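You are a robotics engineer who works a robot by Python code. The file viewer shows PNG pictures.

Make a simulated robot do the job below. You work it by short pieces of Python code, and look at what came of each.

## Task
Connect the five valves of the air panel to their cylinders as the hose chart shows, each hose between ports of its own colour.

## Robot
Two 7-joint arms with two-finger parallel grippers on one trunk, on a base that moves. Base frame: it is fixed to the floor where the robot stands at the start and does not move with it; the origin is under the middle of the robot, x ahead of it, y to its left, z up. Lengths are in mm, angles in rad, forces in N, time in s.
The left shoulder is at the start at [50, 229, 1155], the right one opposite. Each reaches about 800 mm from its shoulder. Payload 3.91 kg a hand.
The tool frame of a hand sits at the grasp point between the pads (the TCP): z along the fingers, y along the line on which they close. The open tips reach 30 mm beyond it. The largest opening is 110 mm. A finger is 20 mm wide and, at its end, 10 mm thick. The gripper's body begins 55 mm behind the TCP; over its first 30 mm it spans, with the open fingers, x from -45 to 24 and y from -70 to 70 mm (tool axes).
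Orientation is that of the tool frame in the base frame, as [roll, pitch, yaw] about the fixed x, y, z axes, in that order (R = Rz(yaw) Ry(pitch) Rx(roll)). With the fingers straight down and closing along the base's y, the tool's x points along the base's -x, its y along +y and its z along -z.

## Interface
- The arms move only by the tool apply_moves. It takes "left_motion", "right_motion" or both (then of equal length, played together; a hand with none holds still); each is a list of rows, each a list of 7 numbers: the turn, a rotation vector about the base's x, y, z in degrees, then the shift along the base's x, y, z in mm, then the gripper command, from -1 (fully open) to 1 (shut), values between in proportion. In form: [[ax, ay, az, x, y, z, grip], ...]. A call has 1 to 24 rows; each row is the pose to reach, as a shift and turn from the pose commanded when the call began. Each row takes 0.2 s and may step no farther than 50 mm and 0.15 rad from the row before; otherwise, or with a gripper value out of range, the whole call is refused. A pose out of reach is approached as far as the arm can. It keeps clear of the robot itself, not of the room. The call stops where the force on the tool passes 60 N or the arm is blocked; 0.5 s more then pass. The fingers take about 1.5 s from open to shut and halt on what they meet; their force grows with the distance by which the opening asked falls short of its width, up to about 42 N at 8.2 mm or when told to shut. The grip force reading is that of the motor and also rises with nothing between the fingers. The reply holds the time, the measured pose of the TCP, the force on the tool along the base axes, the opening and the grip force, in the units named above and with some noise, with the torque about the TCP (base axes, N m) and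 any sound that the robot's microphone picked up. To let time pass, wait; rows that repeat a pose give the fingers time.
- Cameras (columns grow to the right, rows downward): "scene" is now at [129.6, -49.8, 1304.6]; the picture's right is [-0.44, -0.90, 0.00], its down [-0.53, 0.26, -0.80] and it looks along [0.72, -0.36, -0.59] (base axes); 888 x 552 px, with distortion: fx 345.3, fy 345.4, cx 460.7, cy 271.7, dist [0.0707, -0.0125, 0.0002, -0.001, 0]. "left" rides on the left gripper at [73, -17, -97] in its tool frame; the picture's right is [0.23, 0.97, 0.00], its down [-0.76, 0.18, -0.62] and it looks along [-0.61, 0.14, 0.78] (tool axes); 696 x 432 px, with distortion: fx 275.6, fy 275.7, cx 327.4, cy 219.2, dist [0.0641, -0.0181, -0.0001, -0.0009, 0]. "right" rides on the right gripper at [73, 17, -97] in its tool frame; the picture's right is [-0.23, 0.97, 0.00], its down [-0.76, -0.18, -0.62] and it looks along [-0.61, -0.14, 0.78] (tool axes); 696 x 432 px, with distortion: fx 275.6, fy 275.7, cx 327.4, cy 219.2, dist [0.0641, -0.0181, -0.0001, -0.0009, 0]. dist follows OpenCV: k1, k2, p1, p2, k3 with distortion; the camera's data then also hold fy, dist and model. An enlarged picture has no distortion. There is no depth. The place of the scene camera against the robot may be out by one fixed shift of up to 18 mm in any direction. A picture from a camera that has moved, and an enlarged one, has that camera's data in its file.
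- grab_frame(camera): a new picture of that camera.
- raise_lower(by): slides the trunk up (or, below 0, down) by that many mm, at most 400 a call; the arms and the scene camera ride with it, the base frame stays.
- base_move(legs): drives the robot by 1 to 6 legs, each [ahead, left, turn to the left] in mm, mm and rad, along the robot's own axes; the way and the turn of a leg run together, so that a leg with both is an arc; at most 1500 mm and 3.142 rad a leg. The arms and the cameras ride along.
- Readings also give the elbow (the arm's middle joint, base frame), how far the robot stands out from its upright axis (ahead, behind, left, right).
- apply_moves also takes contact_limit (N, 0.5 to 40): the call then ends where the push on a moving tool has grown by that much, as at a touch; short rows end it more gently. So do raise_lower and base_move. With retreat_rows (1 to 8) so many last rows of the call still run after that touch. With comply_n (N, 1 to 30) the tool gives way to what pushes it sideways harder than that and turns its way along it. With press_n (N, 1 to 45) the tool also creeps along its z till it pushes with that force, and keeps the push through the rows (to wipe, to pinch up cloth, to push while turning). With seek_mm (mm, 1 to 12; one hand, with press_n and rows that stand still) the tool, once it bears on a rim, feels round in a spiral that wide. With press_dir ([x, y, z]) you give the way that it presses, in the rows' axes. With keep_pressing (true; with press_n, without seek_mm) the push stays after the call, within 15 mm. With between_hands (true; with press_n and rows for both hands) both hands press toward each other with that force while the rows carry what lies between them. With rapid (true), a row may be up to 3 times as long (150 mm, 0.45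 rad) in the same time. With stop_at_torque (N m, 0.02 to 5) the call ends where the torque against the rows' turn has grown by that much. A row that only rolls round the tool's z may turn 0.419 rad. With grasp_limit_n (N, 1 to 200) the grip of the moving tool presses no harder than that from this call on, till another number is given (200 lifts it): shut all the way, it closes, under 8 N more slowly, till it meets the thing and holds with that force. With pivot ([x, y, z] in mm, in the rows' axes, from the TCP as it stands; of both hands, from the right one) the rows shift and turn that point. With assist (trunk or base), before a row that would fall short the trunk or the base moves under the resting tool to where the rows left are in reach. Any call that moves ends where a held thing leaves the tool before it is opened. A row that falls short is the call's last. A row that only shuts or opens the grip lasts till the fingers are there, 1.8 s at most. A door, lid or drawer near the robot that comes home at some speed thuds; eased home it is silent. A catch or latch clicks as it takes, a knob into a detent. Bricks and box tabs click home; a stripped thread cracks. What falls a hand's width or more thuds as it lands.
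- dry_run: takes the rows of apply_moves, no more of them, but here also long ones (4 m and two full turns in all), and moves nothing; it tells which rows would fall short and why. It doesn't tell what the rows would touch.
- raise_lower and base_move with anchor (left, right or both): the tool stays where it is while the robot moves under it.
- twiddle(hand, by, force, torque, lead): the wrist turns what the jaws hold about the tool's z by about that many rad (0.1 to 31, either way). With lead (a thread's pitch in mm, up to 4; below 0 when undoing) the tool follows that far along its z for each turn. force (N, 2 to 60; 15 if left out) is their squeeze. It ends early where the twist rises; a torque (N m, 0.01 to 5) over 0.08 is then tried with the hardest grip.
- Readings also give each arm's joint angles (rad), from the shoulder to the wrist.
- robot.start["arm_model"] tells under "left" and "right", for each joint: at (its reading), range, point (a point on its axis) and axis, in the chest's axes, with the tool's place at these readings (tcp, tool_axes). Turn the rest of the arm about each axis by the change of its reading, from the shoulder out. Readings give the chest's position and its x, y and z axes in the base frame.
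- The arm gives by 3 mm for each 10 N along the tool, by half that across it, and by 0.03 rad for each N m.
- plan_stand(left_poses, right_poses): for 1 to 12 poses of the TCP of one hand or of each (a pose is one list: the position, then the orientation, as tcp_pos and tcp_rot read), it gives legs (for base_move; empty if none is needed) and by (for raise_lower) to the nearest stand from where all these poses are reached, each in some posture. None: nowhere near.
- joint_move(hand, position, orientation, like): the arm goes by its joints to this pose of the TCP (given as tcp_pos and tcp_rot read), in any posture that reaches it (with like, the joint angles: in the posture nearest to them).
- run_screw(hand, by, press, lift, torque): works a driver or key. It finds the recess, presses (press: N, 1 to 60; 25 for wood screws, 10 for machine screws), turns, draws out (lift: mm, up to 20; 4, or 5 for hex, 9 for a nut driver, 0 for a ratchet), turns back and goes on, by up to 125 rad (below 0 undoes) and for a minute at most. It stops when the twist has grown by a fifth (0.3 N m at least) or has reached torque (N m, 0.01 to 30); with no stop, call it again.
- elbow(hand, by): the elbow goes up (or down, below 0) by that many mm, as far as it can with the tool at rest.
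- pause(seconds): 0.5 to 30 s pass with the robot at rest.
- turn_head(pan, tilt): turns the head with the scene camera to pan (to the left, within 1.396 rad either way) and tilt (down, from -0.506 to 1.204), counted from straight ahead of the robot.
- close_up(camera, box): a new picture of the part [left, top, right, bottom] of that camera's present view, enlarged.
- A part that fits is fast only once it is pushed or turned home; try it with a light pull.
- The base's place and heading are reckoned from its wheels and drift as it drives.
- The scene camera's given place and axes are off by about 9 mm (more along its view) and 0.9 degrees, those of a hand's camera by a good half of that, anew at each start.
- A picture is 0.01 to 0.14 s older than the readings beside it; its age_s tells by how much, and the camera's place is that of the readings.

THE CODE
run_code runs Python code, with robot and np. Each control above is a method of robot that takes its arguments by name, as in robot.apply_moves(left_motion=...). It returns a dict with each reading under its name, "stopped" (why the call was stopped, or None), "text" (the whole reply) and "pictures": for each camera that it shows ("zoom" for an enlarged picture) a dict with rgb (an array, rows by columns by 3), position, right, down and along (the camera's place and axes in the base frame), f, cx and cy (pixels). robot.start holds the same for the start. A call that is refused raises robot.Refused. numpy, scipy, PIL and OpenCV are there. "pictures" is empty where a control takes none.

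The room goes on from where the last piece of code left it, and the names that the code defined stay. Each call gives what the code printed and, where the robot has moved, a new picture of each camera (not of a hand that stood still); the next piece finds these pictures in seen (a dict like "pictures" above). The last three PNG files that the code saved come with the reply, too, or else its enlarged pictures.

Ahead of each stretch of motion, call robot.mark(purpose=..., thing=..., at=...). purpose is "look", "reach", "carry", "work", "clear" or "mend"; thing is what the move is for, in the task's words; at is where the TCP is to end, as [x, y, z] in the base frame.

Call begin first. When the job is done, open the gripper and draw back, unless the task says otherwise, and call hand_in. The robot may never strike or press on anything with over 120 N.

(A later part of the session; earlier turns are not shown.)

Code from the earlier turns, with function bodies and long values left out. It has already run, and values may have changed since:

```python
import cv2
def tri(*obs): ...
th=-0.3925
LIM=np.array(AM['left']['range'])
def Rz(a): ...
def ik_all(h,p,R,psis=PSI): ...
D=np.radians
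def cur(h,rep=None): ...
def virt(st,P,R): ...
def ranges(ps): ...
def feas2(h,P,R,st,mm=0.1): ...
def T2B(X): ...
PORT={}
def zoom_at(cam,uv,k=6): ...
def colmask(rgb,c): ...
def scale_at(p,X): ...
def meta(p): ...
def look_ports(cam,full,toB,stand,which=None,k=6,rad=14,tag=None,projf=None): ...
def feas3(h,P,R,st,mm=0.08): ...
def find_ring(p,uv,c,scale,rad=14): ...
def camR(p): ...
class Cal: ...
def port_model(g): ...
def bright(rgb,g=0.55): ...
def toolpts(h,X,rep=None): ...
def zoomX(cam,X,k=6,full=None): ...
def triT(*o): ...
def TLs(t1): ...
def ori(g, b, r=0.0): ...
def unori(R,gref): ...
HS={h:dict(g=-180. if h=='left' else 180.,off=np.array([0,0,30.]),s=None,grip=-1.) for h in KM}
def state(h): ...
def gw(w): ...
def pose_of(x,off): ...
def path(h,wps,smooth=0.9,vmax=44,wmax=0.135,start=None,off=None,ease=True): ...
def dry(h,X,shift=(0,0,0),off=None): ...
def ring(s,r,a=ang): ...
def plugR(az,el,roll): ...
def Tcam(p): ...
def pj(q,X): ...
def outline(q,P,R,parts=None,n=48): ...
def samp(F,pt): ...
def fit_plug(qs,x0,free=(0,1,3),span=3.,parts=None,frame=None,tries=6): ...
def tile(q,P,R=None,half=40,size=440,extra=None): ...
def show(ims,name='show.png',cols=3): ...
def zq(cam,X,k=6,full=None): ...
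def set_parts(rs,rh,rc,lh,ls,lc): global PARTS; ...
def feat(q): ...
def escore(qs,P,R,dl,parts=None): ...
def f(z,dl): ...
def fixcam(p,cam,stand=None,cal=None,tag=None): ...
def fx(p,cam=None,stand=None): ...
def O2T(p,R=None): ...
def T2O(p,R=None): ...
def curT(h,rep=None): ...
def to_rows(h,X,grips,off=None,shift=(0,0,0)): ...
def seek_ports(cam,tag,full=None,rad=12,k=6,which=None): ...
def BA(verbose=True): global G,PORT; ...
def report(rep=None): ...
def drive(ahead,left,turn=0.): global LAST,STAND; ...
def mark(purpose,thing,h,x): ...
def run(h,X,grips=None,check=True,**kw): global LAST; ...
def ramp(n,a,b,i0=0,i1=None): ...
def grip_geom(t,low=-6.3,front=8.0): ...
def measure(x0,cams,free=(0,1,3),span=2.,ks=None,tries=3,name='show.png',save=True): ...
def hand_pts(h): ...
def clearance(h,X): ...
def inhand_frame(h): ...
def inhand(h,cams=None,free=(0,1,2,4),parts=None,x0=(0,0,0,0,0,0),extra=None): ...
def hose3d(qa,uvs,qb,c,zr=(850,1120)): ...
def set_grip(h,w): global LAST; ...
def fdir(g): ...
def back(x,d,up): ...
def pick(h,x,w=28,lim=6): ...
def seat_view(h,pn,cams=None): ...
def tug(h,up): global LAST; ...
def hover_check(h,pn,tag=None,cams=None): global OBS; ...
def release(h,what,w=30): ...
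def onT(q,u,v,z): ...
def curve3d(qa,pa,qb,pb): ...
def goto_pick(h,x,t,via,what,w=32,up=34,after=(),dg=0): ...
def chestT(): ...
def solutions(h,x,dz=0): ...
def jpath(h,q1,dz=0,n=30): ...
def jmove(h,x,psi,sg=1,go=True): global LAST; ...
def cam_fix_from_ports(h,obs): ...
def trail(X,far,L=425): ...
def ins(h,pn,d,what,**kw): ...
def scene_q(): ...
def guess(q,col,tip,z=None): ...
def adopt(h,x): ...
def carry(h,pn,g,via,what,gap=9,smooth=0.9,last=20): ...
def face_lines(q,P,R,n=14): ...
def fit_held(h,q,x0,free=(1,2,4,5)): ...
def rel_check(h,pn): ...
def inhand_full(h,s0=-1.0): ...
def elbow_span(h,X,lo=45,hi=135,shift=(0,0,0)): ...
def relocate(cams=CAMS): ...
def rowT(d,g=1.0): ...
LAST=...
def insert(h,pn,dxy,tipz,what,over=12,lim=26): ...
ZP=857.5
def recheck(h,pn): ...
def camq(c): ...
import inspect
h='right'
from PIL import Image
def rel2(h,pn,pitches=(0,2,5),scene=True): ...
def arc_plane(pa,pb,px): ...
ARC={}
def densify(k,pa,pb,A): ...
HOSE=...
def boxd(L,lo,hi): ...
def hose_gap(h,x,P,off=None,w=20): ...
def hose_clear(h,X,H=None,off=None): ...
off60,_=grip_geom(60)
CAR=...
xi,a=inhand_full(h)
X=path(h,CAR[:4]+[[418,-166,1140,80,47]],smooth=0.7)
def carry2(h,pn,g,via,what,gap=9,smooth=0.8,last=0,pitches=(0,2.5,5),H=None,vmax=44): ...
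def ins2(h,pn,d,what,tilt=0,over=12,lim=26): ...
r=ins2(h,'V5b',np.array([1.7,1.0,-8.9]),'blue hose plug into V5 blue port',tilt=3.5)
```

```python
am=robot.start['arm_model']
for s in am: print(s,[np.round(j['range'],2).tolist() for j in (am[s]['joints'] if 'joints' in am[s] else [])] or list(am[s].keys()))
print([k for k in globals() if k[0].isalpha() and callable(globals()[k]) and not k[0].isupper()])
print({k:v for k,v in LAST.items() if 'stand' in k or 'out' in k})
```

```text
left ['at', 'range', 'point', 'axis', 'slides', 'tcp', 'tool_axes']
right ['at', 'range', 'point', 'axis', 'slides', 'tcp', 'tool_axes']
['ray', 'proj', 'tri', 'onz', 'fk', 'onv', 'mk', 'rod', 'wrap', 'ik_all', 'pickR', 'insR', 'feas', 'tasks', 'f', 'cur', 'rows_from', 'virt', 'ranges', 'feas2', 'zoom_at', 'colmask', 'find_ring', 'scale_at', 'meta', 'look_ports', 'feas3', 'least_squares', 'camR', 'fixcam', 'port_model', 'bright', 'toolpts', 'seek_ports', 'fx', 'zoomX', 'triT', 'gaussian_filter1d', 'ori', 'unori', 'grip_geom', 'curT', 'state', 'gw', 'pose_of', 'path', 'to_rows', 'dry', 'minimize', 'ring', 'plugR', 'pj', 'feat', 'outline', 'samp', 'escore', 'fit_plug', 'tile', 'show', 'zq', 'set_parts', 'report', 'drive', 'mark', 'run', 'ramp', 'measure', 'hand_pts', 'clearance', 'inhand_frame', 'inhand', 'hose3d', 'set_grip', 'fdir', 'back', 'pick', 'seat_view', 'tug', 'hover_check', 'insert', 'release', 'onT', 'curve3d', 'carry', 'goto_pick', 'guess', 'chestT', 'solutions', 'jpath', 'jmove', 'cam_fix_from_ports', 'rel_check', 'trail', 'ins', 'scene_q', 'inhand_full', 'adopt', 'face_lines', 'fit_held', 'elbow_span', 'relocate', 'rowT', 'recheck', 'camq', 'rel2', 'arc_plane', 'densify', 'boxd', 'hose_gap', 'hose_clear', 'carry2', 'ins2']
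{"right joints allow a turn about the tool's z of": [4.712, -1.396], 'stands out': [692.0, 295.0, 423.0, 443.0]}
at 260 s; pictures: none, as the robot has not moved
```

```python
for s in am: print(s,np.round(am[s]['range'],2).tolist())
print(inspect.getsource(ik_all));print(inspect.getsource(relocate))
def sol(h,x,shift=(0,0,0),off=off60,psis=None):
    c,Rc=chestT();c=c+np.array(shift,float);p,R=pose_of(np.array(list(x)+[0]*(6-len(x)),float),off)
    o=ik_all(h,Rc.T@(p-c),Rc.T@R) if psis is None else ik_all(h,Rc.T@(p-c),Rc.T@R,np.radians(psis))
    if o is None: return None
    q,E,ps,m=o;return q,E@Rc.T+c,np.degrees(ps),m
def summ(h,x,shift=(0,0,0),off=off60):
    o=sol(h,x,shift,off)
    if o is None: print(h,x,'none');return
    q,E,ps,m=o;s=''
    for sg in (1,-1):
        ok=(m>0.08)&(q[:,1]<1.57)&(q[:,5]*sg>0)&(ps>=0)&(ps<=150)
        s+=f' | q6{"+" if sg>0 else "-"}: '+(str(sorted(set(ps[ok].round().astype(int).tolist()))) if ok.any() else '-')
    print(h,np.round(x).tolist(),s)
for hh,gs in (('right',(0,10,20)),('left',(0,-10,-20))):
  for pn in ('GLy','CLy','LSy','V1y','V2y'):
    for g in gs: summ(hh,[*PORT[pn][:2],935,g,60])
```

```text
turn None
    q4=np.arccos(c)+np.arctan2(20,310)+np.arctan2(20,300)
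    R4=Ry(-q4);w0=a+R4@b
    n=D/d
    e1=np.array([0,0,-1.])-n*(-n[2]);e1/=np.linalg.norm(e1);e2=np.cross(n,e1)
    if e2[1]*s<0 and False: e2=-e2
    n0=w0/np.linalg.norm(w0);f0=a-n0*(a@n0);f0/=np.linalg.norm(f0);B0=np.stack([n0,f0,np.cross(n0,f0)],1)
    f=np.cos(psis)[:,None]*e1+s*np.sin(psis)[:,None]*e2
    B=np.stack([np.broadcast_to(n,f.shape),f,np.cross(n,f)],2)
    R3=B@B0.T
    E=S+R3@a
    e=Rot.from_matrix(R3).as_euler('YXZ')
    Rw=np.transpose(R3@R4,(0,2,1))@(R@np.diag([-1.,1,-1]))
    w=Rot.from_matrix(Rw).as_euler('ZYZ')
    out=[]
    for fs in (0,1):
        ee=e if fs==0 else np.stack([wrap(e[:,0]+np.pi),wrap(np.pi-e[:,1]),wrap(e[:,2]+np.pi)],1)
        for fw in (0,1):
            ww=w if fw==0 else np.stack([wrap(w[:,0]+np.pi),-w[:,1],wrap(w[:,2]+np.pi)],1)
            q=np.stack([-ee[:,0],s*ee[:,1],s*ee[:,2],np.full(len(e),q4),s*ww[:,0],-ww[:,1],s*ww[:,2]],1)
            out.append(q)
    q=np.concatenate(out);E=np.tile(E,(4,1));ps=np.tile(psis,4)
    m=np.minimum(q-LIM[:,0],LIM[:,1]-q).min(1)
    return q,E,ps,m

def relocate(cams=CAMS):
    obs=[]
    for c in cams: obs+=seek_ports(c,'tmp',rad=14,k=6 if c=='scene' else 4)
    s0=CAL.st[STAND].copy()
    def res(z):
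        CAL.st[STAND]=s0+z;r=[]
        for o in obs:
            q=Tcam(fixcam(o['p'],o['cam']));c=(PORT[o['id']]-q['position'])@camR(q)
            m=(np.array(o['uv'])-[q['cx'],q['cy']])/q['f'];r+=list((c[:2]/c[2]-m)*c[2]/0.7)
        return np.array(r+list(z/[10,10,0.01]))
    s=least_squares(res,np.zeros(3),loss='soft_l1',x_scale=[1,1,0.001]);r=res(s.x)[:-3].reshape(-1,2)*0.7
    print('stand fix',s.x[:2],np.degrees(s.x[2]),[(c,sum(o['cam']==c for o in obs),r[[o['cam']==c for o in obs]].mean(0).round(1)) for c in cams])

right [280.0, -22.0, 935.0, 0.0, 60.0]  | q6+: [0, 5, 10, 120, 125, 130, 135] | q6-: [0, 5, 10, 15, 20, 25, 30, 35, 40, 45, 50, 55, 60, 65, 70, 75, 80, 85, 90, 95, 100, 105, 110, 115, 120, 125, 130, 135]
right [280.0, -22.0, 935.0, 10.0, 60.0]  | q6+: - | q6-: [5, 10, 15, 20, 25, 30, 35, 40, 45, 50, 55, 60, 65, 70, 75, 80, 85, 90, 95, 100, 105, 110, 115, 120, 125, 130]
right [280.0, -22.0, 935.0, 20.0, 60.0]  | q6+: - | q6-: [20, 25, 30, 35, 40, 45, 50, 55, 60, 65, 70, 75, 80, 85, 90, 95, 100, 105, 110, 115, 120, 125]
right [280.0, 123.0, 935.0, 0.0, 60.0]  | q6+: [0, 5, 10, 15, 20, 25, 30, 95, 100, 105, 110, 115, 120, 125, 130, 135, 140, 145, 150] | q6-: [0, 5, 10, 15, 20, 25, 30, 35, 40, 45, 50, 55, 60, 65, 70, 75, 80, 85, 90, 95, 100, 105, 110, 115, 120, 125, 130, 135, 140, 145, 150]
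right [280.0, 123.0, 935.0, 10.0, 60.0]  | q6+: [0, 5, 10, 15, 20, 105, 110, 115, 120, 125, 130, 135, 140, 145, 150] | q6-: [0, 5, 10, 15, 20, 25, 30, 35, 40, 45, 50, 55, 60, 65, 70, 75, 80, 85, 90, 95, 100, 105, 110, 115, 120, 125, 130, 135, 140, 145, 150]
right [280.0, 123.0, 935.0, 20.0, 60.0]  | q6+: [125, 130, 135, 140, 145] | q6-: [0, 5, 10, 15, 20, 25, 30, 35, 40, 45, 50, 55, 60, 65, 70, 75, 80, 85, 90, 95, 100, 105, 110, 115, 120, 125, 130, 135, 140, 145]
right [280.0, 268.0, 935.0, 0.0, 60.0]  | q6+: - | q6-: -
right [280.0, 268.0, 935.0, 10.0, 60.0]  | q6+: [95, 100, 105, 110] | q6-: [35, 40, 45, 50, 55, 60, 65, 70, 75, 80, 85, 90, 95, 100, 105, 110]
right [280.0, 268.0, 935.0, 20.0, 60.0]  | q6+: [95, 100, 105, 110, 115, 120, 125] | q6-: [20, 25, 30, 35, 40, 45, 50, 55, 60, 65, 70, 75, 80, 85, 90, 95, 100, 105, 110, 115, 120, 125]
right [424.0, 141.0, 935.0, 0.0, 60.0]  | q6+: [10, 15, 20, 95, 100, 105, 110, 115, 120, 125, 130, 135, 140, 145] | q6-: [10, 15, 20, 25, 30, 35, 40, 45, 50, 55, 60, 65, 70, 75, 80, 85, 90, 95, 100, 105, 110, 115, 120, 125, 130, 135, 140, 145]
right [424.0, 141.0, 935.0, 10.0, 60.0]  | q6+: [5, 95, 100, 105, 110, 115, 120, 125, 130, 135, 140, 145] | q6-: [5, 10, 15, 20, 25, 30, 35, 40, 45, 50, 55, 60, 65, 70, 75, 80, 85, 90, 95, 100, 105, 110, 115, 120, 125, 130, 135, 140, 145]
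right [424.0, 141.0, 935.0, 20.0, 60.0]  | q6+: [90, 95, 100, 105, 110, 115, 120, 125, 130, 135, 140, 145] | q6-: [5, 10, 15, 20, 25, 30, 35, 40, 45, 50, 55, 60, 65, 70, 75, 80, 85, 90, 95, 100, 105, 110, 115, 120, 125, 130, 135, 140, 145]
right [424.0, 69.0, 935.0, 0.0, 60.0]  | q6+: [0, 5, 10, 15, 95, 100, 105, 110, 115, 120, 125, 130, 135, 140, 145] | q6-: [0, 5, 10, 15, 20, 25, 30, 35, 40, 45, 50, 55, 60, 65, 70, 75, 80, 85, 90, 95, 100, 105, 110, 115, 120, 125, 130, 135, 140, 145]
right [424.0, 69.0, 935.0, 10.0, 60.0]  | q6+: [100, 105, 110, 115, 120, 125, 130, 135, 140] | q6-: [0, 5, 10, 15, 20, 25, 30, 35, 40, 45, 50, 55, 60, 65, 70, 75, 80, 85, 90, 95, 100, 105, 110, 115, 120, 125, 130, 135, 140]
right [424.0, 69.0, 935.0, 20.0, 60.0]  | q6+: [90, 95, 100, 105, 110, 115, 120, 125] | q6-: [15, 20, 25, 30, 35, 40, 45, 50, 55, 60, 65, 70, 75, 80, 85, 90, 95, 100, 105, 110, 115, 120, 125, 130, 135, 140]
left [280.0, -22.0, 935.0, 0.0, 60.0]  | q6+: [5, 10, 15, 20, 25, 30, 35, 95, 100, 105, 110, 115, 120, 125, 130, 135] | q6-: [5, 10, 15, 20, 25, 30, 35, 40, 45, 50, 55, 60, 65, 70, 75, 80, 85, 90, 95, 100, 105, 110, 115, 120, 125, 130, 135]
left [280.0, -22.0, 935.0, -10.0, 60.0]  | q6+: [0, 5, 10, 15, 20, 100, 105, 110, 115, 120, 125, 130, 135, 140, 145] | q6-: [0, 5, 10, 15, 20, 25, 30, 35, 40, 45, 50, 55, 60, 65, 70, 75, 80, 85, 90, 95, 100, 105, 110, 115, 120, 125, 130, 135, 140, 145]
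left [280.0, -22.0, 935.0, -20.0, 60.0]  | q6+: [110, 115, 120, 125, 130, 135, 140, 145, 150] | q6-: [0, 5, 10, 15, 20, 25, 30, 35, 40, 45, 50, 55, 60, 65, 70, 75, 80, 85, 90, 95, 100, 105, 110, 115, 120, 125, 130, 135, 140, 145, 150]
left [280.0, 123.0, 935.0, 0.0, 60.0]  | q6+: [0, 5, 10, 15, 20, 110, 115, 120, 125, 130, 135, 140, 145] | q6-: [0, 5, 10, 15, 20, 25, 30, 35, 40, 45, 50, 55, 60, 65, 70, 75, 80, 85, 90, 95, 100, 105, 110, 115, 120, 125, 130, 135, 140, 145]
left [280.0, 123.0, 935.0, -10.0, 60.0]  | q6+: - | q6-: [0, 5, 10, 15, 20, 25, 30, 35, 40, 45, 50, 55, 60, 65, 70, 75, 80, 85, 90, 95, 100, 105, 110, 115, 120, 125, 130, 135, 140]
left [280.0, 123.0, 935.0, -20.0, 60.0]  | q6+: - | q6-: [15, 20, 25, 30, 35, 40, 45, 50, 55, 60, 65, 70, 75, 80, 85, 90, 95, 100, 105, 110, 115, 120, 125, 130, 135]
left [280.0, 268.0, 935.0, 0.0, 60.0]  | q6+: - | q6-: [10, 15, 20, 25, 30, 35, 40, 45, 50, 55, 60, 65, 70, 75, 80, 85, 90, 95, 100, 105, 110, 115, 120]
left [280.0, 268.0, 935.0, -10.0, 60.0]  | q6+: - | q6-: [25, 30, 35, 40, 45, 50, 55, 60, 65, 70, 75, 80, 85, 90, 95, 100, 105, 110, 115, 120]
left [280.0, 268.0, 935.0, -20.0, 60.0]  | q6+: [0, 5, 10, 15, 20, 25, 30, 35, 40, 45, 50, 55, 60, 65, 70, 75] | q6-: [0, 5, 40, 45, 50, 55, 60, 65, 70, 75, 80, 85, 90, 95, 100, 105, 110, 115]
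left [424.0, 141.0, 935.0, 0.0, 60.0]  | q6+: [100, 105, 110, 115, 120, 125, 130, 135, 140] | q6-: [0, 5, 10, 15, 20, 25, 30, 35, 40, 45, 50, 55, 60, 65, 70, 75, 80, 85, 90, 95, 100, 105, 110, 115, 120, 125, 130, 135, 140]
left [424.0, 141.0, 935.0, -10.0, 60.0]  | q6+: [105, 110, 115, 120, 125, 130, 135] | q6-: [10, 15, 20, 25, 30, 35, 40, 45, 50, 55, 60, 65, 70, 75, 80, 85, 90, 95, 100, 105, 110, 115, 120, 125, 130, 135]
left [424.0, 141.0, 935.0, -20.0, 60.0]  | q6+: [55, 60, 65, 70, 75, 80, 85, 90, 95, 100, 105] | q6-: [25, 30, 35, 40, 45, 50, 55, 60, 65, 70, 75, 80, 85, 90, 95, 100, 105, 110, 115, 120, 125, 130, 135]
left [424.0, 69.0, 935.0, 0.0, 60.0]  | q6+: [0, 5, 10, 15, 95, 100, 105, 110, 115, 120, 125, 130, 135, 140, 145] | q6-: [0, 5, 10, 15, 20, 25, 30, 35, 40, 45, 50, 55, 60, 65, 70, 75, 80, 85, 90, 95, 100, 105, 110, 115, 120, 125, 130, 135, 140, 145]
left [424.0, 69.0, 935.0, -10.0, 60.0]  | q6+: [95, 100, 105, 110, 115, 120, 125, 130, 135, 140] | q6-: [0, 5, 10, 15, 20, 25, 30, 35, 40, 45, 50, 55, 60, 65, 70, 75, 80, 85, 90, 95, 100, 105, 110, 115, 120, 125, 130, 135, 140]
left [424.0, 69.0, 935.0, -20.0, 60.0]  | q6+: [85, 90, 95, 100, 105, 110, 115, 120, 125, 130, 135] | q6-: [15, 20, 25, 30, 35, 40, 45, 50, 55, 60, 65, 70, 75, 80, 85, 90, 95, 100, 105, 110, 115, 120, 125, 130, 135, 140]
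at 260 s; pictures: none, as the robot has not moved
```

```python
print(LIM.round(2).tolist())
def rng_(a):
    a=sorted(set(int(round(v)) for v in a));out=[];
    for v in a:
        if out and v-out[-1][1]<=5: out[-1][1]=v
        else: out.append([v,v])
    return out
def summ(h,x,shift=(0,0,0),off=off60,at=70):
    o=sol(h,x,shift,off)
    if o is None: print(h,x,'none');return
    q,E,ps,m=o;s=''
    for sg in (1,-1):
        al=(q[:,1]<1.57)&(q[:,5]*sg>0)&(ps>=0)&(ps<=150);ok=al&(m>0.08)
        s+=f' | {"+" if sg>0 else "-"}: '+str(rng_(ps[ok]))
        i=np.where(al)[0]
        if len(i): i=i[np.argmin(abs(ps[i]-at))];s+=' '+str(q[i,4:].round(1))
    print(h[0],np.round(x).astype(int).tolist(),s)
for x in ([0,-345,858,20,-30],[97,-30,858,-90,-30],[48,-26,858,-90,-30],[130,-190,858,65,-30],[120,-40,858,62,-30],[120,-330,858,62,-30],[424,-147,935,78,60]):
    summ('right',x);summ('left',x)
print()
for hh,x in (('right',[280,-22,935,15,60]),('right',[280,123,935,15,60]),('right',[424,141,935,15,60]),('right',[424,69,935,0,60]),('left',[280,123,935,-15,60]),('left',[280,268,935,-15,60]),('left',[424,69,935,-20,60]),('left',[424,141,935,15,60])):
    summ(hh,x)
```

```text
[[-1.15, 2.97], [-0.4, 2.57], [-2.57, 2.57], [0.03, 2.51], [-2.86, 2.86], [-2.01, 2.01], [-3.0, 3.0]]
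r [0, -345, 858, 20, -30]  | +: [[90, 105]] [-2.   2.2  0.2] | -: [[90, 105]] [ 1.2 -2.2 -3. ]
left [0, -345, 858, 20, -30] none
r [97, -30, 858, -90, -30]  | +: [[25, 120]] [-1.8  1.2  2.7] | -: [[25, 120]] [ 1.3 -1.2 -0.5]
l [97, -30, 858, -90, -30]  | +: [] [-2.   2.1 -0. ] | -: [] [ 1.1 -2.1  3.1]
r [48, -26, 858, -90, -30]  | +: [[25, 90]] [-2.   1.2  2.8] | -: [[25, 115]] [ 1.2 -1.2 -0.4]
l [48, -26, 858, -90, -30]  | +: [] [-1.9  2.1  0.2] | -: [] [ 1.2 -2.1 -3. ]
r [130, -190, 858, 65, -30]  | +: [[90, 130]] [-2.   2.2 -0. ] | -: [] [ 1.1 -2.2  3.1]
l [130, -190, 858, 65, -30]  | +: [[50, 100]] [-1.6  1.2  2.4] | -: [[50, 100]] [ 1.5 -1.2 -0.7]
r [120, -40, 858, 62, -30]  | +: [[90, 145]] [-1.8  2.2  0.4] | -: [[90, 140]] [ 1.3 -2.2 -2.8]
l [120, -40, 858, 62, -30]  | +: [[15, 145]] [-1.7  1.2  2.4] | -: [[15, 135]] [ 1.5 -1.2 -0.7]
r [120, -330, 858, 62, -30]  | +: [[90, 120]] [-2.2  2.2 -0.4] | -: [[90, 100]] [ 0.9 -2.2  2.7]
left [120, -330, 858, 62, -30] none
r [424, -147, 935, 78, 60]  | +: [[0, 140]] [-0.9  1.4 -1.6] | -: [[0, 100]] [ 2.2 -1.4  1.6]
left [424, -147, 935, 78, 60] none

r [280, -22, 935, 15, 60]  | +: [] [-3.   1.2  1.2] | -: [[15, 130]] [ 0.1 -1.2 -1.9]
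r [280, 123, 935, 15, 60]  | +: [[0, 5], [110, 150]] [-3.1  1.4  1.4] | -: [[0, 150]] [ 0.1 -1.4 -1.8]
r [424, 141, 935, 15, 60]  | +: [[95, 145]] [-2.9  1.   1.2] | -: [[0, 145]] [ 0.2 -1.  -2. ]
r [424, 69, 935, 0, 60]  | +: [[0, 15], [95, 145]] [-3.   1.3  1.3] | -: [[0, 145]] [ 0.1 -1.3 -1.8]
l [280, 123, 935, -15, 60]  | +: [] [-3.   1.3  1.3] | -: [[10, 135]] [ 0.1 -1.3 -1.9]
l [280, 268, 935, -15, 60]  | +: [] [-2.9  0.9  0.9] | -: [[0, 0], [30, 115]] [ 0.3 -0.9 -2.2]
l [424, 69, 935, -20, 60]  | +: [[85, 135]] [-2.8  0.9  1. ] | -: [[15, 140]] [ 0.3 -0.9 -2.1]
l [424, 141, 935, 15, 60]  | +: [[0, 25], [95, 140]] [-3.   1.4  1.4] | -: [[0, 140]] [ 0.1 -1.4 -1.7]
at 260 s; pictures: none, as the robot has not moved
```

```python
q=scene_q()
g=guess(q,(808,396),(853,432));print(np.round(g,1))
SYn,i1=measure(g,['scene'],free=(0,1,3),span=3.,save=False)
g=guess(q,(742,184),(727,165));print(np.round(g,1))
SYf,i2=measure(g,['scene'],free=(0,1,3),span=3.,save=False)
show(i1+i2)
print([onT(q,*p,849).round() for p in [(888,438),(800,437),(60,428),(888,275),(800,180),(725,95)]])
print([onT(q,*p,853).round() for p in [(790,380),(765,352),(752,330),(752,300),(768,268),(772,230),(758,200)]])
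print('R2',[onT(q,*p,852).round() for p in [(600,329),(700,331),(800,336),(880,336)]],'R3',[onT(q,*p,852).round() for p in [(600,362),(700,364),(800,365),(880,367)]])
p=robot.close_up(camera='scene',box=[680,270,888,450])['pictures']['zoom'];Image.fromarray(p['rgb']).save('a.png')
```

```text
[  -0.4 -322.8  858.3 -146.3]
plug [  -0.17 -324.04  858.3  -150.89    0.      0.  ] 0.572
[ 395.3 -397.7  858.3    4. ]
plug [ 400.88 -398.42  858.3     7.79    0.      0.  ] 0.365
[array([ -22., -376.,  849.]), array([ -25., -288.,  849.]), array([-22., 516., 849.]), array([ 190., -516.,  849.]), array([ 391., -507.,  849.]), array([ 673., -497.,  849.])]
[array([  35., -307.,  853.]), array([  69., -297.,  853.]), array([  99., -296.,  853.]), array([ 144., -316.,  853.]), array([ 198., -363.,  853.]), array([ 271., -403.,  853.]), array([ 338., -413.,  853.])]
R2 [array([  96., -106.,  852.]), array([  96., -232.,  852.]), array([  92., -350.,  852.]), array([  94., -442.,  852.])] R3 [array([ 51., -96., 852.]), array([  52., -215.,  852.]), array([  54., -329.,  852.]), array([  54., -416.,  852.])]
at 260 s; pictures: show.png, a.png
```

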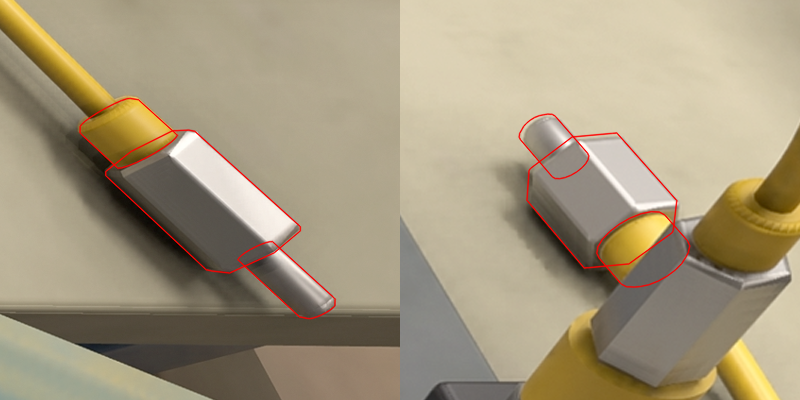

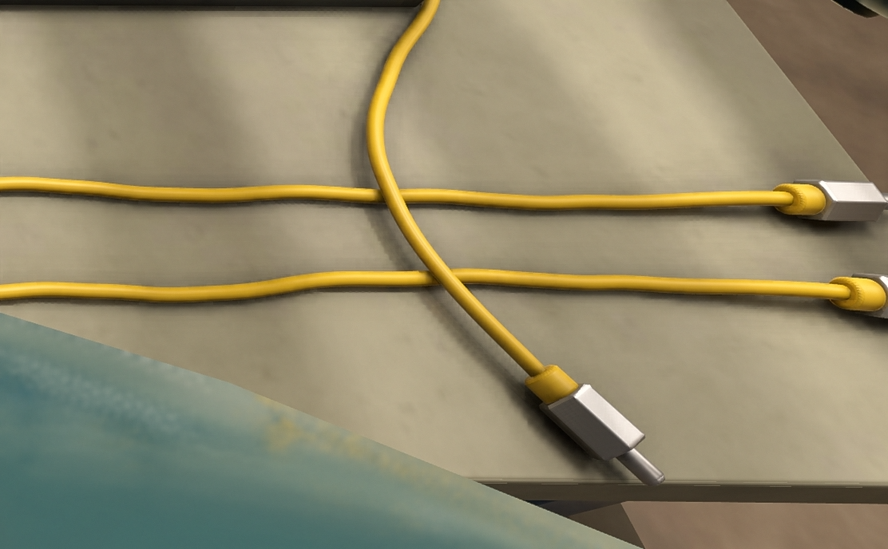

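```python
ARC['5b']=arc_plane('GLb','V5b',[(485,150),(492,105),(510,55),(540,22),(565,14),(583,28),(588,65),(581,105)]);print(ARC['5b'].round(0).tolist())
HOSE['5b']=densify('5b','GLb','V5b',ARC['5b'])
s0=state(h)
for t in (60,65):
    off,_=grip_geom(t)
    gp=np.array([SYn[0],SYn[1],ZP,SYn[3]+180,t-90,0])
    via=[back(s0,38,24),[420,-235,1010,76,57],[370,-370,1090,62,35],[150,-380,1040,38,-8]]
    X0=path(h,via+[back(gp,-5,34)],off=off)
    CAR=[[5,-335,930,29,t-85],[15,-400,1150,30,-5],[15,-380,1190,30,5],[15,-200,1190,32,12],[130,-75,1100,34,35],[250,-35,1010,35,t-4],[280,-22.2,975,35,t],[280,-22.2,959,35,t]]
    X=path(h,CAR,start=gp,off=off,smooth=0.7)
    print(t,len(X0),len(X),clearance(h,X0),hose_clear(h,X0,off=off),'\n',hose_clear(h,list(X)+[X[-1]-[0,0,24,0,0,0]],off=off))
    L=list(X0[len(X0)%3::3])+[gp]+list(X[(len(X)-1)%2::2])+[X[-1]-[0,0,38,0,0,0]];print(len(X0[len(X0)%3::3]),len(L),dry(h,L,off=off))
    tr=trail(X,SYf[:2],L=400);print(tr[::max(len(tr)//10,1)].round().tolist(),tr[-1].round())
```

```text
[[283.0, 49.0, 995.0], [288.0, 43.0, 1052.0], [303.0, 26.0, 1098.0], [330.0, -5.0, 1118.0], [358.0, -37.0, 1115.0], [387.0, -69.0, 1090.0], [410.0, -95.0, 1038.0], [418.0, -105.0, 978.0]]
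60 20 23 {'wall': 668.0, 'rail': 88.0, 'table': 94.0, 'chart': 21.0, 'ports': 14.0} {'3b': (102, 'body', 0), '3y': (58, 'body', 0), '4b': (36, 'body', 1), '4y': (12, 'body', 2), '5b': (10, 'fing', 0)} 
 {'3b': (14, 'body', 23), '3y': (43, 'body', 22), '4b': (89, 'body', 20), '4y': (116, 'body', 21), '5b': (48, 'fing', 22)}
6 20 right hand would fall short: row 19, 20 (row 19: joint 1, 5 at its end (1 is at the shoulder); short by 27.0 mm and 0.035 rad; another posture of the arm reaches the last pose; with assist the robot looks for a place from which the rows are in reach)
[[383.0, -395.0], [380.0, -395.0], [371.0, -393.0], [355.0, -392.0], [331.0, -390.0], [296.0, -389.0], [245.0, -389.0], [195.0, -386.0], [174.0, -379.0], [154.0, -366.0], [140.0, -354.0]] [ 138. -351.]
65 20 23 {'wall': 668.0, 'rail': 89.0, 'table': 97.0, 'chart': 21.0, 'ports': 14.0} {'3b': (101, 'body', 0), '3y': (58, 'body', 0), '4b': (36, 'body', 1), '4y': (12, 'body', 2), '5b': (9, 'fing', 0)} 
 {'3b': (19, 'body', 23), '3y': (44, 'body', 21), '4b': (91, 'body', 20), '4y': (120, 'body', 21), '5b': (48, 'fing', 22)}
6 20 right hand would fall short: row 18, 19, 20 (row 18: joint 1, 5 at its end (1 is at the shoulder); short by 9.0 mm and 0.017 rad; another posture of the arm reaches the last pose; with assist the robot looks for a place from which the rows are in reach)
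[[383.0, -395.0], [380.0, -395.0], [371.0, -393.0], [355.0, -392.0], [331.0, -390.0], [296.0, -389.0], [244.0, -389.0], [194.0, -386.0], [174.0, -379.0], [153.0, -366.0], [140.0, -354.0]] [ 138. -351.]
at 260 s; pictures: scene
```

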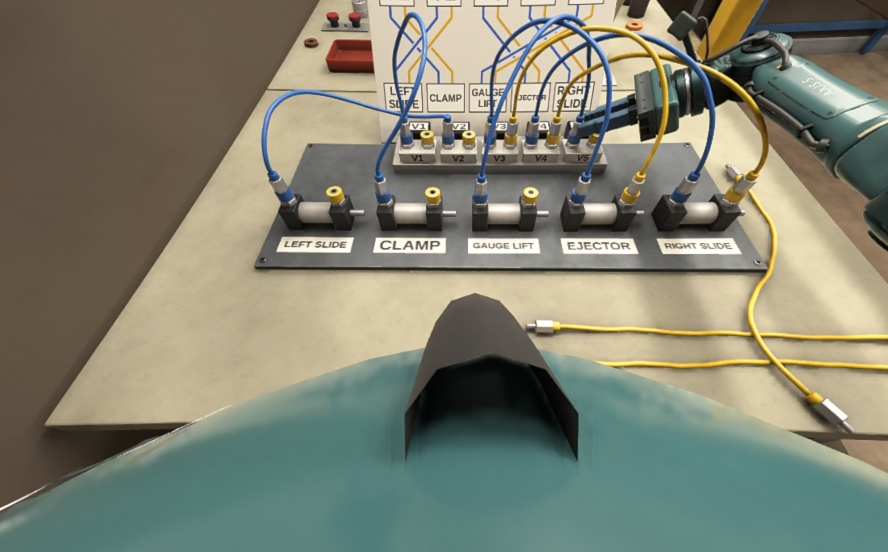

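```python
for g in (35,40,45,50): summ('right',[280,-22.2,930,g,60])
t=60;off=off60
gp=np.array([SYn[0],SYn[1],ZP,SYn[3]+180,t-90,0])
X0=path(h,via+[back(gp,-5,34)],off=off)
for g in (38,42,46):
  for nm,mid in (('A',[[15,-400,1150,30,-5],[15,-380,1190,30,5],[15,-200,1190,32,12],[130,-75,1100,g,35]]),
               ('B',[[15,-400,1150,35,5],[15,-380,1190,45,20],[15,-200,1190,65,35],[130,-75,1100,60,45]]),
               ('C',[[15,-400,1150,35,0],[15,-380,1190,45,10],[15,-200,1190,70,25],[130,-75,1080,65,30]])):
    CAR=[[5,-335,930,29,t-85]]+mid+[[250,-35,1010,g+2,t-4],[280,-22.2,975,g,t],[280,-22.2,959,g,t]]
    X=path(h,CAR,start=gp,off=off,smooth=0.7)
    L=list(X0[len(X0)%3::3])+[gp]+list(X[(len(X)-1)%2::2])+[X[-1]-[0,0,38,0,0,0]]
    print(g,nm,len(X),clearance(h,X)['rail'],hose_clear(h,list(X)+[X[-1]-[0,0,24,0,0,0]],off=off)['3b'],len(L),dry(h,L,off=off)[:110])
```

```text
r [280, -22, 930, 35, 60]  | +: [[0, 80]] [-2.7  0.8  0.7] | -: [[0, 10], [45, 125]] [ 0.5 -0.8 -2.4]
r [280, -22, 930, 40, 60]  | +: [[0, 90]] [-2.5  0.7  0.5] | -: [[0, 20], [55, 120]] [ 0.6 -0.7 -2.6]
r [280, -22, 930, 45, 60]  | +: [[0, 100]] [-2.3  0.7  0.3] | -: [[0, 30], [65, 120]] [ 0.8 -0.7 -2.8]
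r [280, -22, 930, 50, 60]  | +: [[0, 105], [120, 120]] [-2.1  0.6  0.1] | -: [[0, 40], [80, 120]] [ 1.  -0.6 -3.1]
38 A 23 117.0 (11, 'body', 23) 20 right hand would fall short: row 19, 20 (row 19: joint 1, 5 at its end (1 is at the shoulder); short by 23.0 m
38 B 24 113.0 (11, 'body', 24) 20 every row is in reach
38 C 24 116.0 (11, 'body', 24) 20 every row is in reach
42 A 23 117.0 (8, 'body', 23) 20 right hand would fall short: row 19, 20 (row 19: joint 1, 5 at its end (1 is at the shoulder); short by 21.0 m
42 B 24 113.0 (8, 'body', 24) 20 every row is in reach
42 C 24 116.0 (8, 'body', 24) 20 every row is in reach
46 A 23 117.0 (4, 'body', 23) 20 every row is in reach
46 B 24 113.0 (4, 'body', 24) 20 every row is in reach
46 C 24 116.0 (4, 'body', 24) 20 every row is in reach
at 260 s; pictures: scene
```

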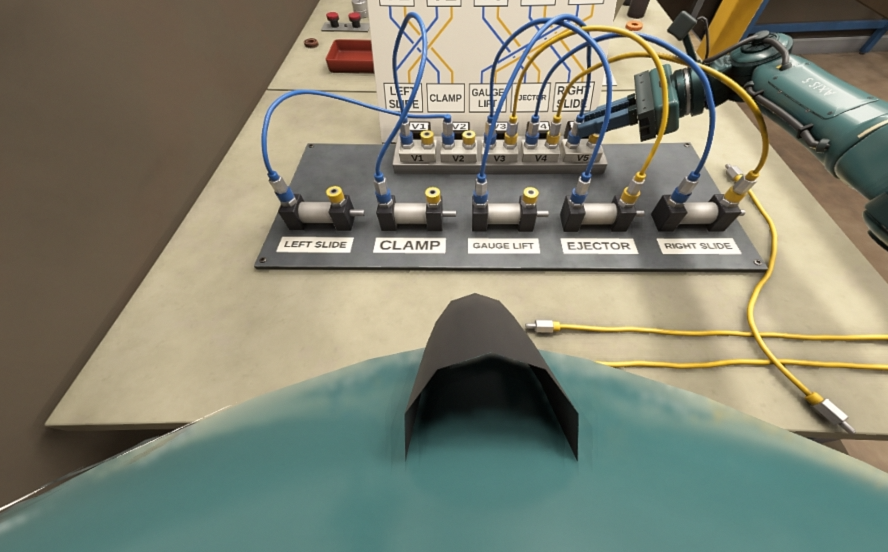

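```python
set_=release(h,'blue hose plug in V5 blue port',25)
s0=state(h)
via=[back(s0,38,24),[420,-235,1010,76,57],[370,-370,1090,62,35],[150,-380,1040,38,-8]]
ok=goto_pick(h,[SYn[0],SYn[1],ZP,SYn[3]],60,via,'yellow hose plug',w=30);print(ok);report()
x,ims=measure(SYn,['right'],span=3.,save=False);SYn_h=x
ims+=[cv2.resize(a,(400,400)) for a in seat_view(h,'V5b',['scene'])+seat_view(h,'V4y',['scene'])];show(ims)
```

```text
20 {'wall': 667.0, 'rail': 89.0, 'table': 93.0, 'chart': 21.0, 'ports': 14.0}
True
t 265.9 stopped: None
EXTRA {"right joints allow a turn about the tool's z of": [2.618, -3.142]}
left x [ 346.8  280.9 1190.    15.1   16.     0.3] w 30.0 gf 0.0 F [-0.3  0.4  0.2] q [ 2.08  0.49 -1.67  1.17 -1.43  1.71  0.91] E [  64.  432. 1303.]
right x [   4.1 -322.2  897.5   29.1  -29.3   -0.3] w 30.1 gf 0.1 F [-0.5  0.1 -0.5] q [ 1.32  1.47 -1.6   2.23 -1.62  1.86  0.29] E [-120. -462. 1151.]
chest [-230.1   70.7 1164.6]
plug [   2.04 -322.18  858.3  -150.19    0.      0.  ] 0.53
at 266 s; pictures: scene, right, show.png
```

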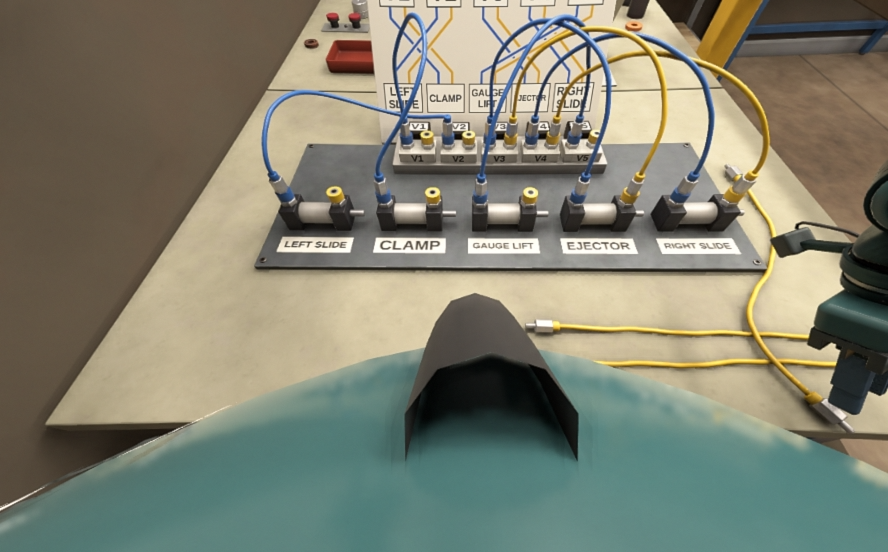

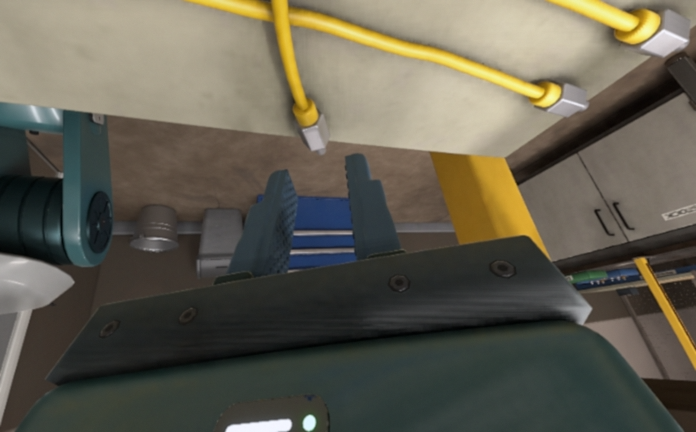

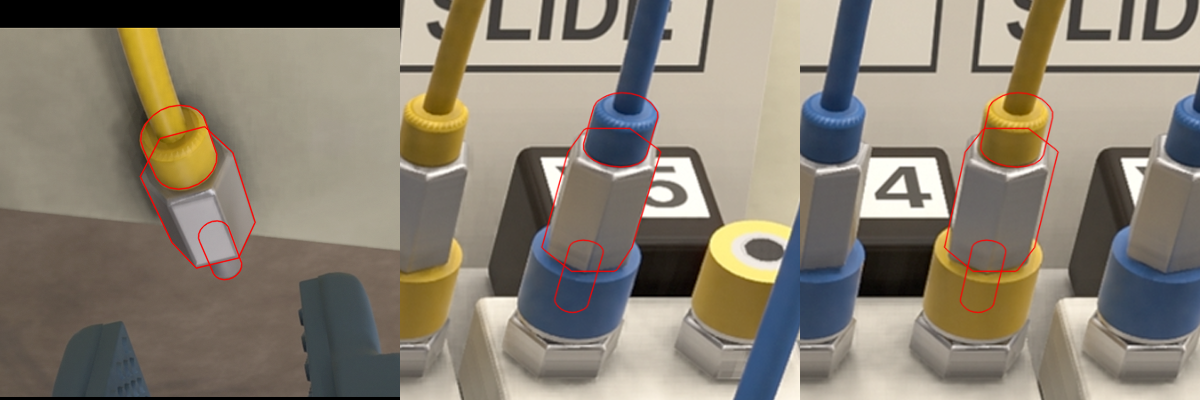

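```python
ok=pick(h,[1.6,-322.5,ZP,-150.3],28);print(ok)
xi,a=inhand_full(h);show([a])
```

```text
at pick [-1.2 -0.1 -0.9 -0.3 -0.3  0.2] None
width 16.7
True
in hand [-1.  -0.8  2.6  0.   0.6 -0.3] 0.745
at 268 s; pictures: scene, right, show.png
```

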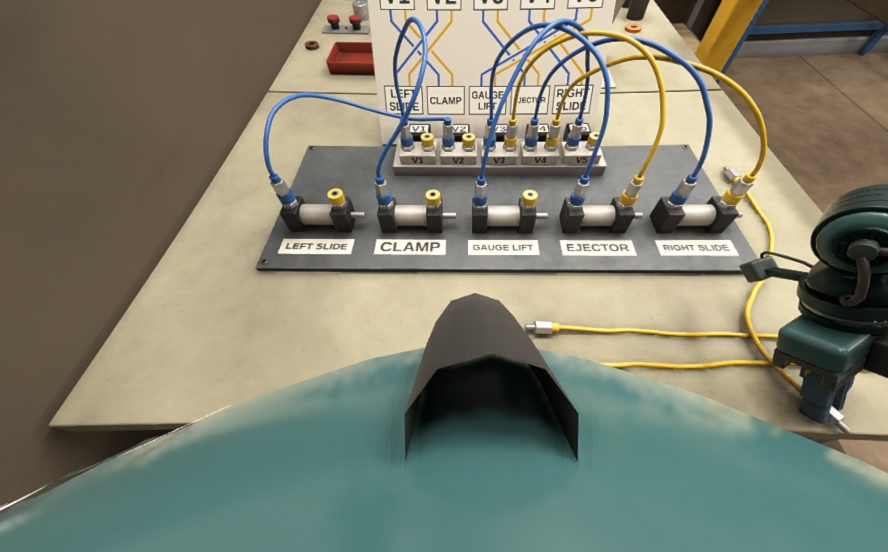

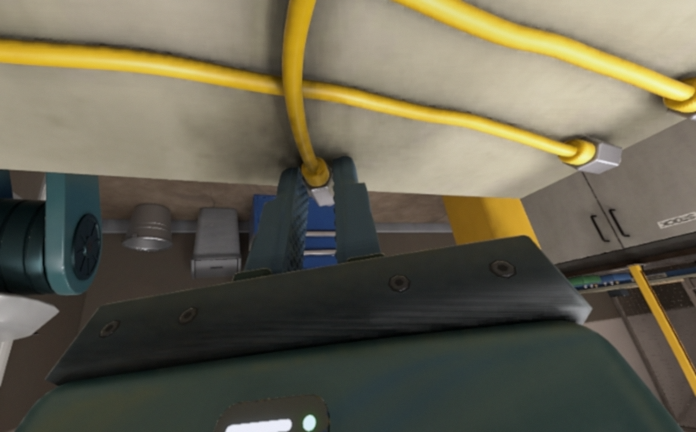

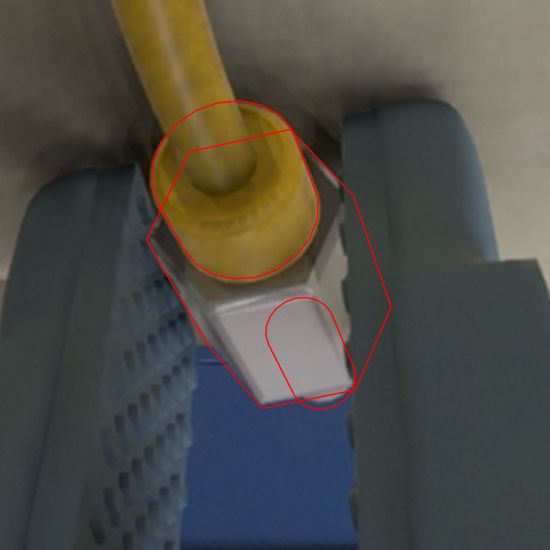

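```python
adopt(h,xi*[1,0.5,0.6,0,0,1])
P1=[[5,-335,930,29,-25],[12,-405,1150,35,0],[12,-385,1195,45,10],[15,-200,1195,68,27]]
P2=[[130,-75,1085,63,35],[250,-35,1010,40,56],[280,-22.2,975,38,60],[280,-22.2,959,38,60]]
X=path(h,P1+P2,smooth=0.7);print(len(X),clearance(h,X),dry(h,list(X[(len(X)-1)%2::2])+[X[-1]-[0,0,38,0,0,0]]))
X=path(h,P1,smooth=0.7)
mark('carry','yellow hose plug to GAUGE LIFT yellow port',h,np.array([280,-22.2,938,38,60,0]))
ok=run(h,X);report()
```

```text
24 {'wall': 544.0, 'rail': 112.0, 'table': 80.0, 'chart': 196.0, 'ports': 26.0} every row is in reach
t 272.0 stopped: None
EXTRA {"right joints allow a turn about the tool's z of": [4.014, -2.793]}
left x [ 346.9  281.  1189.9   15.1   16.     0.3] w 30.0 gf 0.1 F [-1.  -0.4  0.1] q [ 2.08  0.5  -1.68  1.18 -1.44  1.7   0.91] E [  64.  434. 1304.]
right x [  16.3 -199.  1193.8   67.7   27.3    0.3] w 16.7 gf 42.0 F [-0.3  0.1 -0.7] q [ 0.83  1.92 -0.06  2.25 -0.61  1.56 -0.44] E [-238. -449. 1254.]
chest [-229.4   70.8 1168.9]
at 272 s; pictures: scene, right
```

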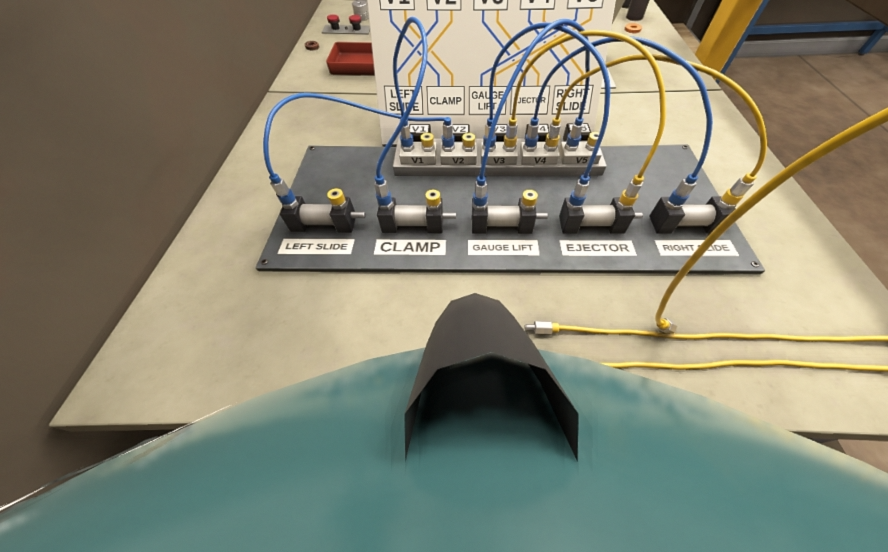

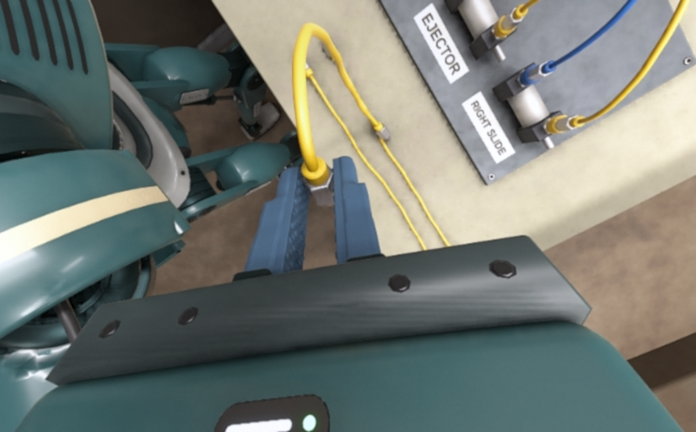

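```python
p=robot.close_up(camera='scene',box=[620,290,716,350])['pictures']['zoom'];Image.fromarray(p['rgb']).save('a.png');qa=Tcam(fixcam(p,'scene'))
p=robot.close_up(camera='right',box=[330,95,442,165])['pictures']['zoom'];Image.fromarray(p['rgb']).save('b.png');qb=Tcam(fixcam(p,'right'))
qs=scene_q();qr=camq('right')
print(tri((qs,665,326),(qr,383,132)))
```

```text
(array([  97.4, -185. ,  866.2]), [0.3, 0.3])
at 272 s; pictures: a.png, b.png
```

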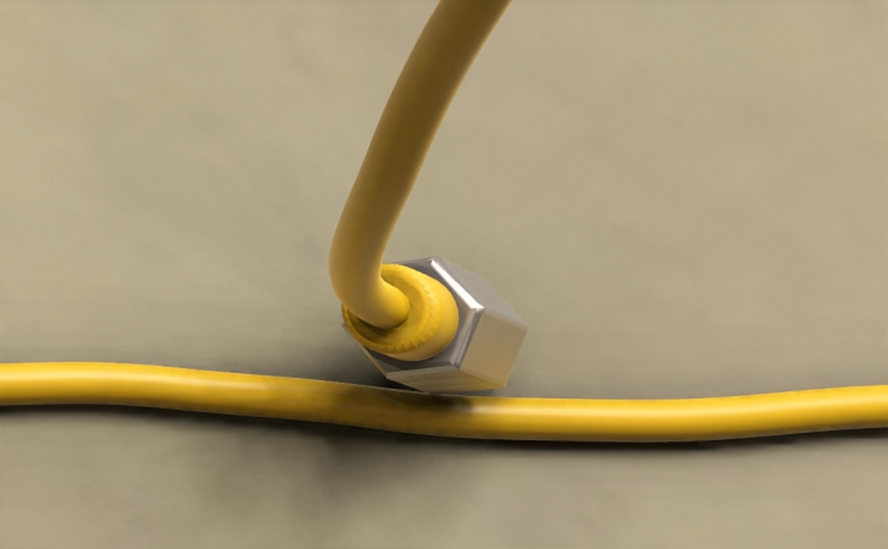

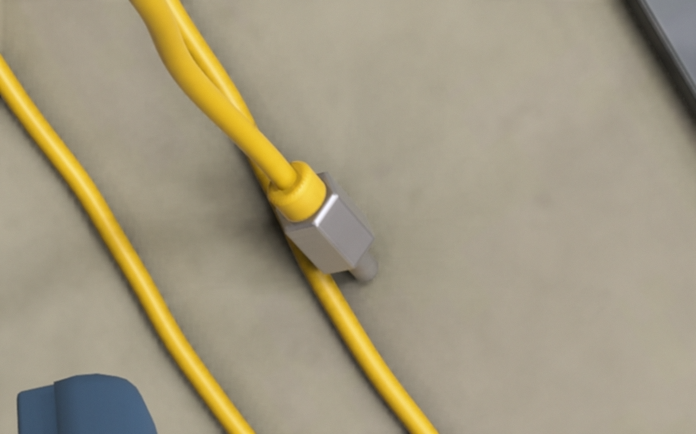

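```python
qs=scene_q();ql=camq('left')
q=qs
ARC['1b']=arc_plane('V1b','CLb',[(402,105),(395,65),(400,30),(414,16),(424,35),(421,75),(402,120),(383,155)]);print(ARC['1b'].round(0).tolist())
for g in (35,40,45,50,55): summ('right',[280,267.8,930,g,60])
for g in (40,45,50,55):
    P=[[110,-50,1135,66,35],[195,150,1045,60,48],[262,250,1000,g+3,58],[280,267.8,975,g,60],[280,267.8,959,g,60]]
    X=path(h,P,smooth=0.8);print(g,len(X),clearance(h,X),dry(h,list(X)+[X[-1]-[0,0,20,0,0,0],X[-1]-[0,0,38,0,0,0]])[:120])
Image.fromarray(robot.grab_frame(camera='left')['pictures']['left']['rgb']).resize((1392,864)).save('a.png')
```

```text
[[428.0, 176.0, 978.0], [425.0, 177.0, 1038.0], [471.0, 170.0, 1063.0], [555.0, 158.0, 1051.0], [609.0, 151.0, 1005.0], [561.0, 157.0, 960.0], [417.0, 178.0, 960.0], [312.0, 192.0, 970.0]]
r [280, 268, 930, 35, 60]  | +: [[110, 140]] [-2.9  1.1  1.2] | -: [[5, 140]] [ 0.2 -1.1 -2. ]
r [280, 268, 930, 40, 60]  | +: [] [-2.9  1.   1.1] | -: [[10, 145]] [ 0.2 -1.  -2. ]
r [280, 268, 930, 45, 60]  | +: [] [-2.8  0.9  1. ] | -: [[20, 150]] [ 0.3 -0.9 -2.1]
r [280, 268, 930, 50, 60]  | +: [[50, 95]] [-2.7  0.8  0.9] | -: [[30, 150]] [ 0.4 -0.8 -2.3]
r [280, 268, 930, 55, 60]  | +: [[15, 105]] [-2.6  0.7  0.7] | -: [[0, 5], [40, 145]] [ 0.5 -0.7 -2.4]
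40 15 {'wall': 254.0, 'rail': 307.0, 'table': 113.0, 'chart': 196.0, 'ports': 26.0} right hand would fall short: row 10, 11, 12, 13, 14, 15, 16, 17 (row 10: joint 1, 2 at its end (1 is at the shoulder); s
45 15 {'wall': 255.0, 'rail': 307.0, 'table': 113.0, 'chart': 194.0, 'ports': 26.0} right hand would fall short: row 10, 11, 12, 13, 14, 15, 16, 17 (row 10: joint 1, 2 at its end (1 is at the shoulder); s
50 15 {'wall': 256.0, 'rail': 307.0, 'table': 113.0, 'chart': 193.0, 'ports': 26.0} right hand would fall short: row 10, 11, 12, 13, 14, 15, 16, 17 (row 10: joint 1, 2 at its end (1 is at the shoulder); s
55 15 {'wall': 258.0, 'rail': 307.0, 'table': 113.0, 'chart': 192.0, 'ports': 26.0} right hand would fall short: row 10, 11, 12, 13, 14, 15, 16, 17 (row 10: joint 1, 2 at its end (1 is at the shoulder); s
at 272 s; pictures: scene, a.png
```

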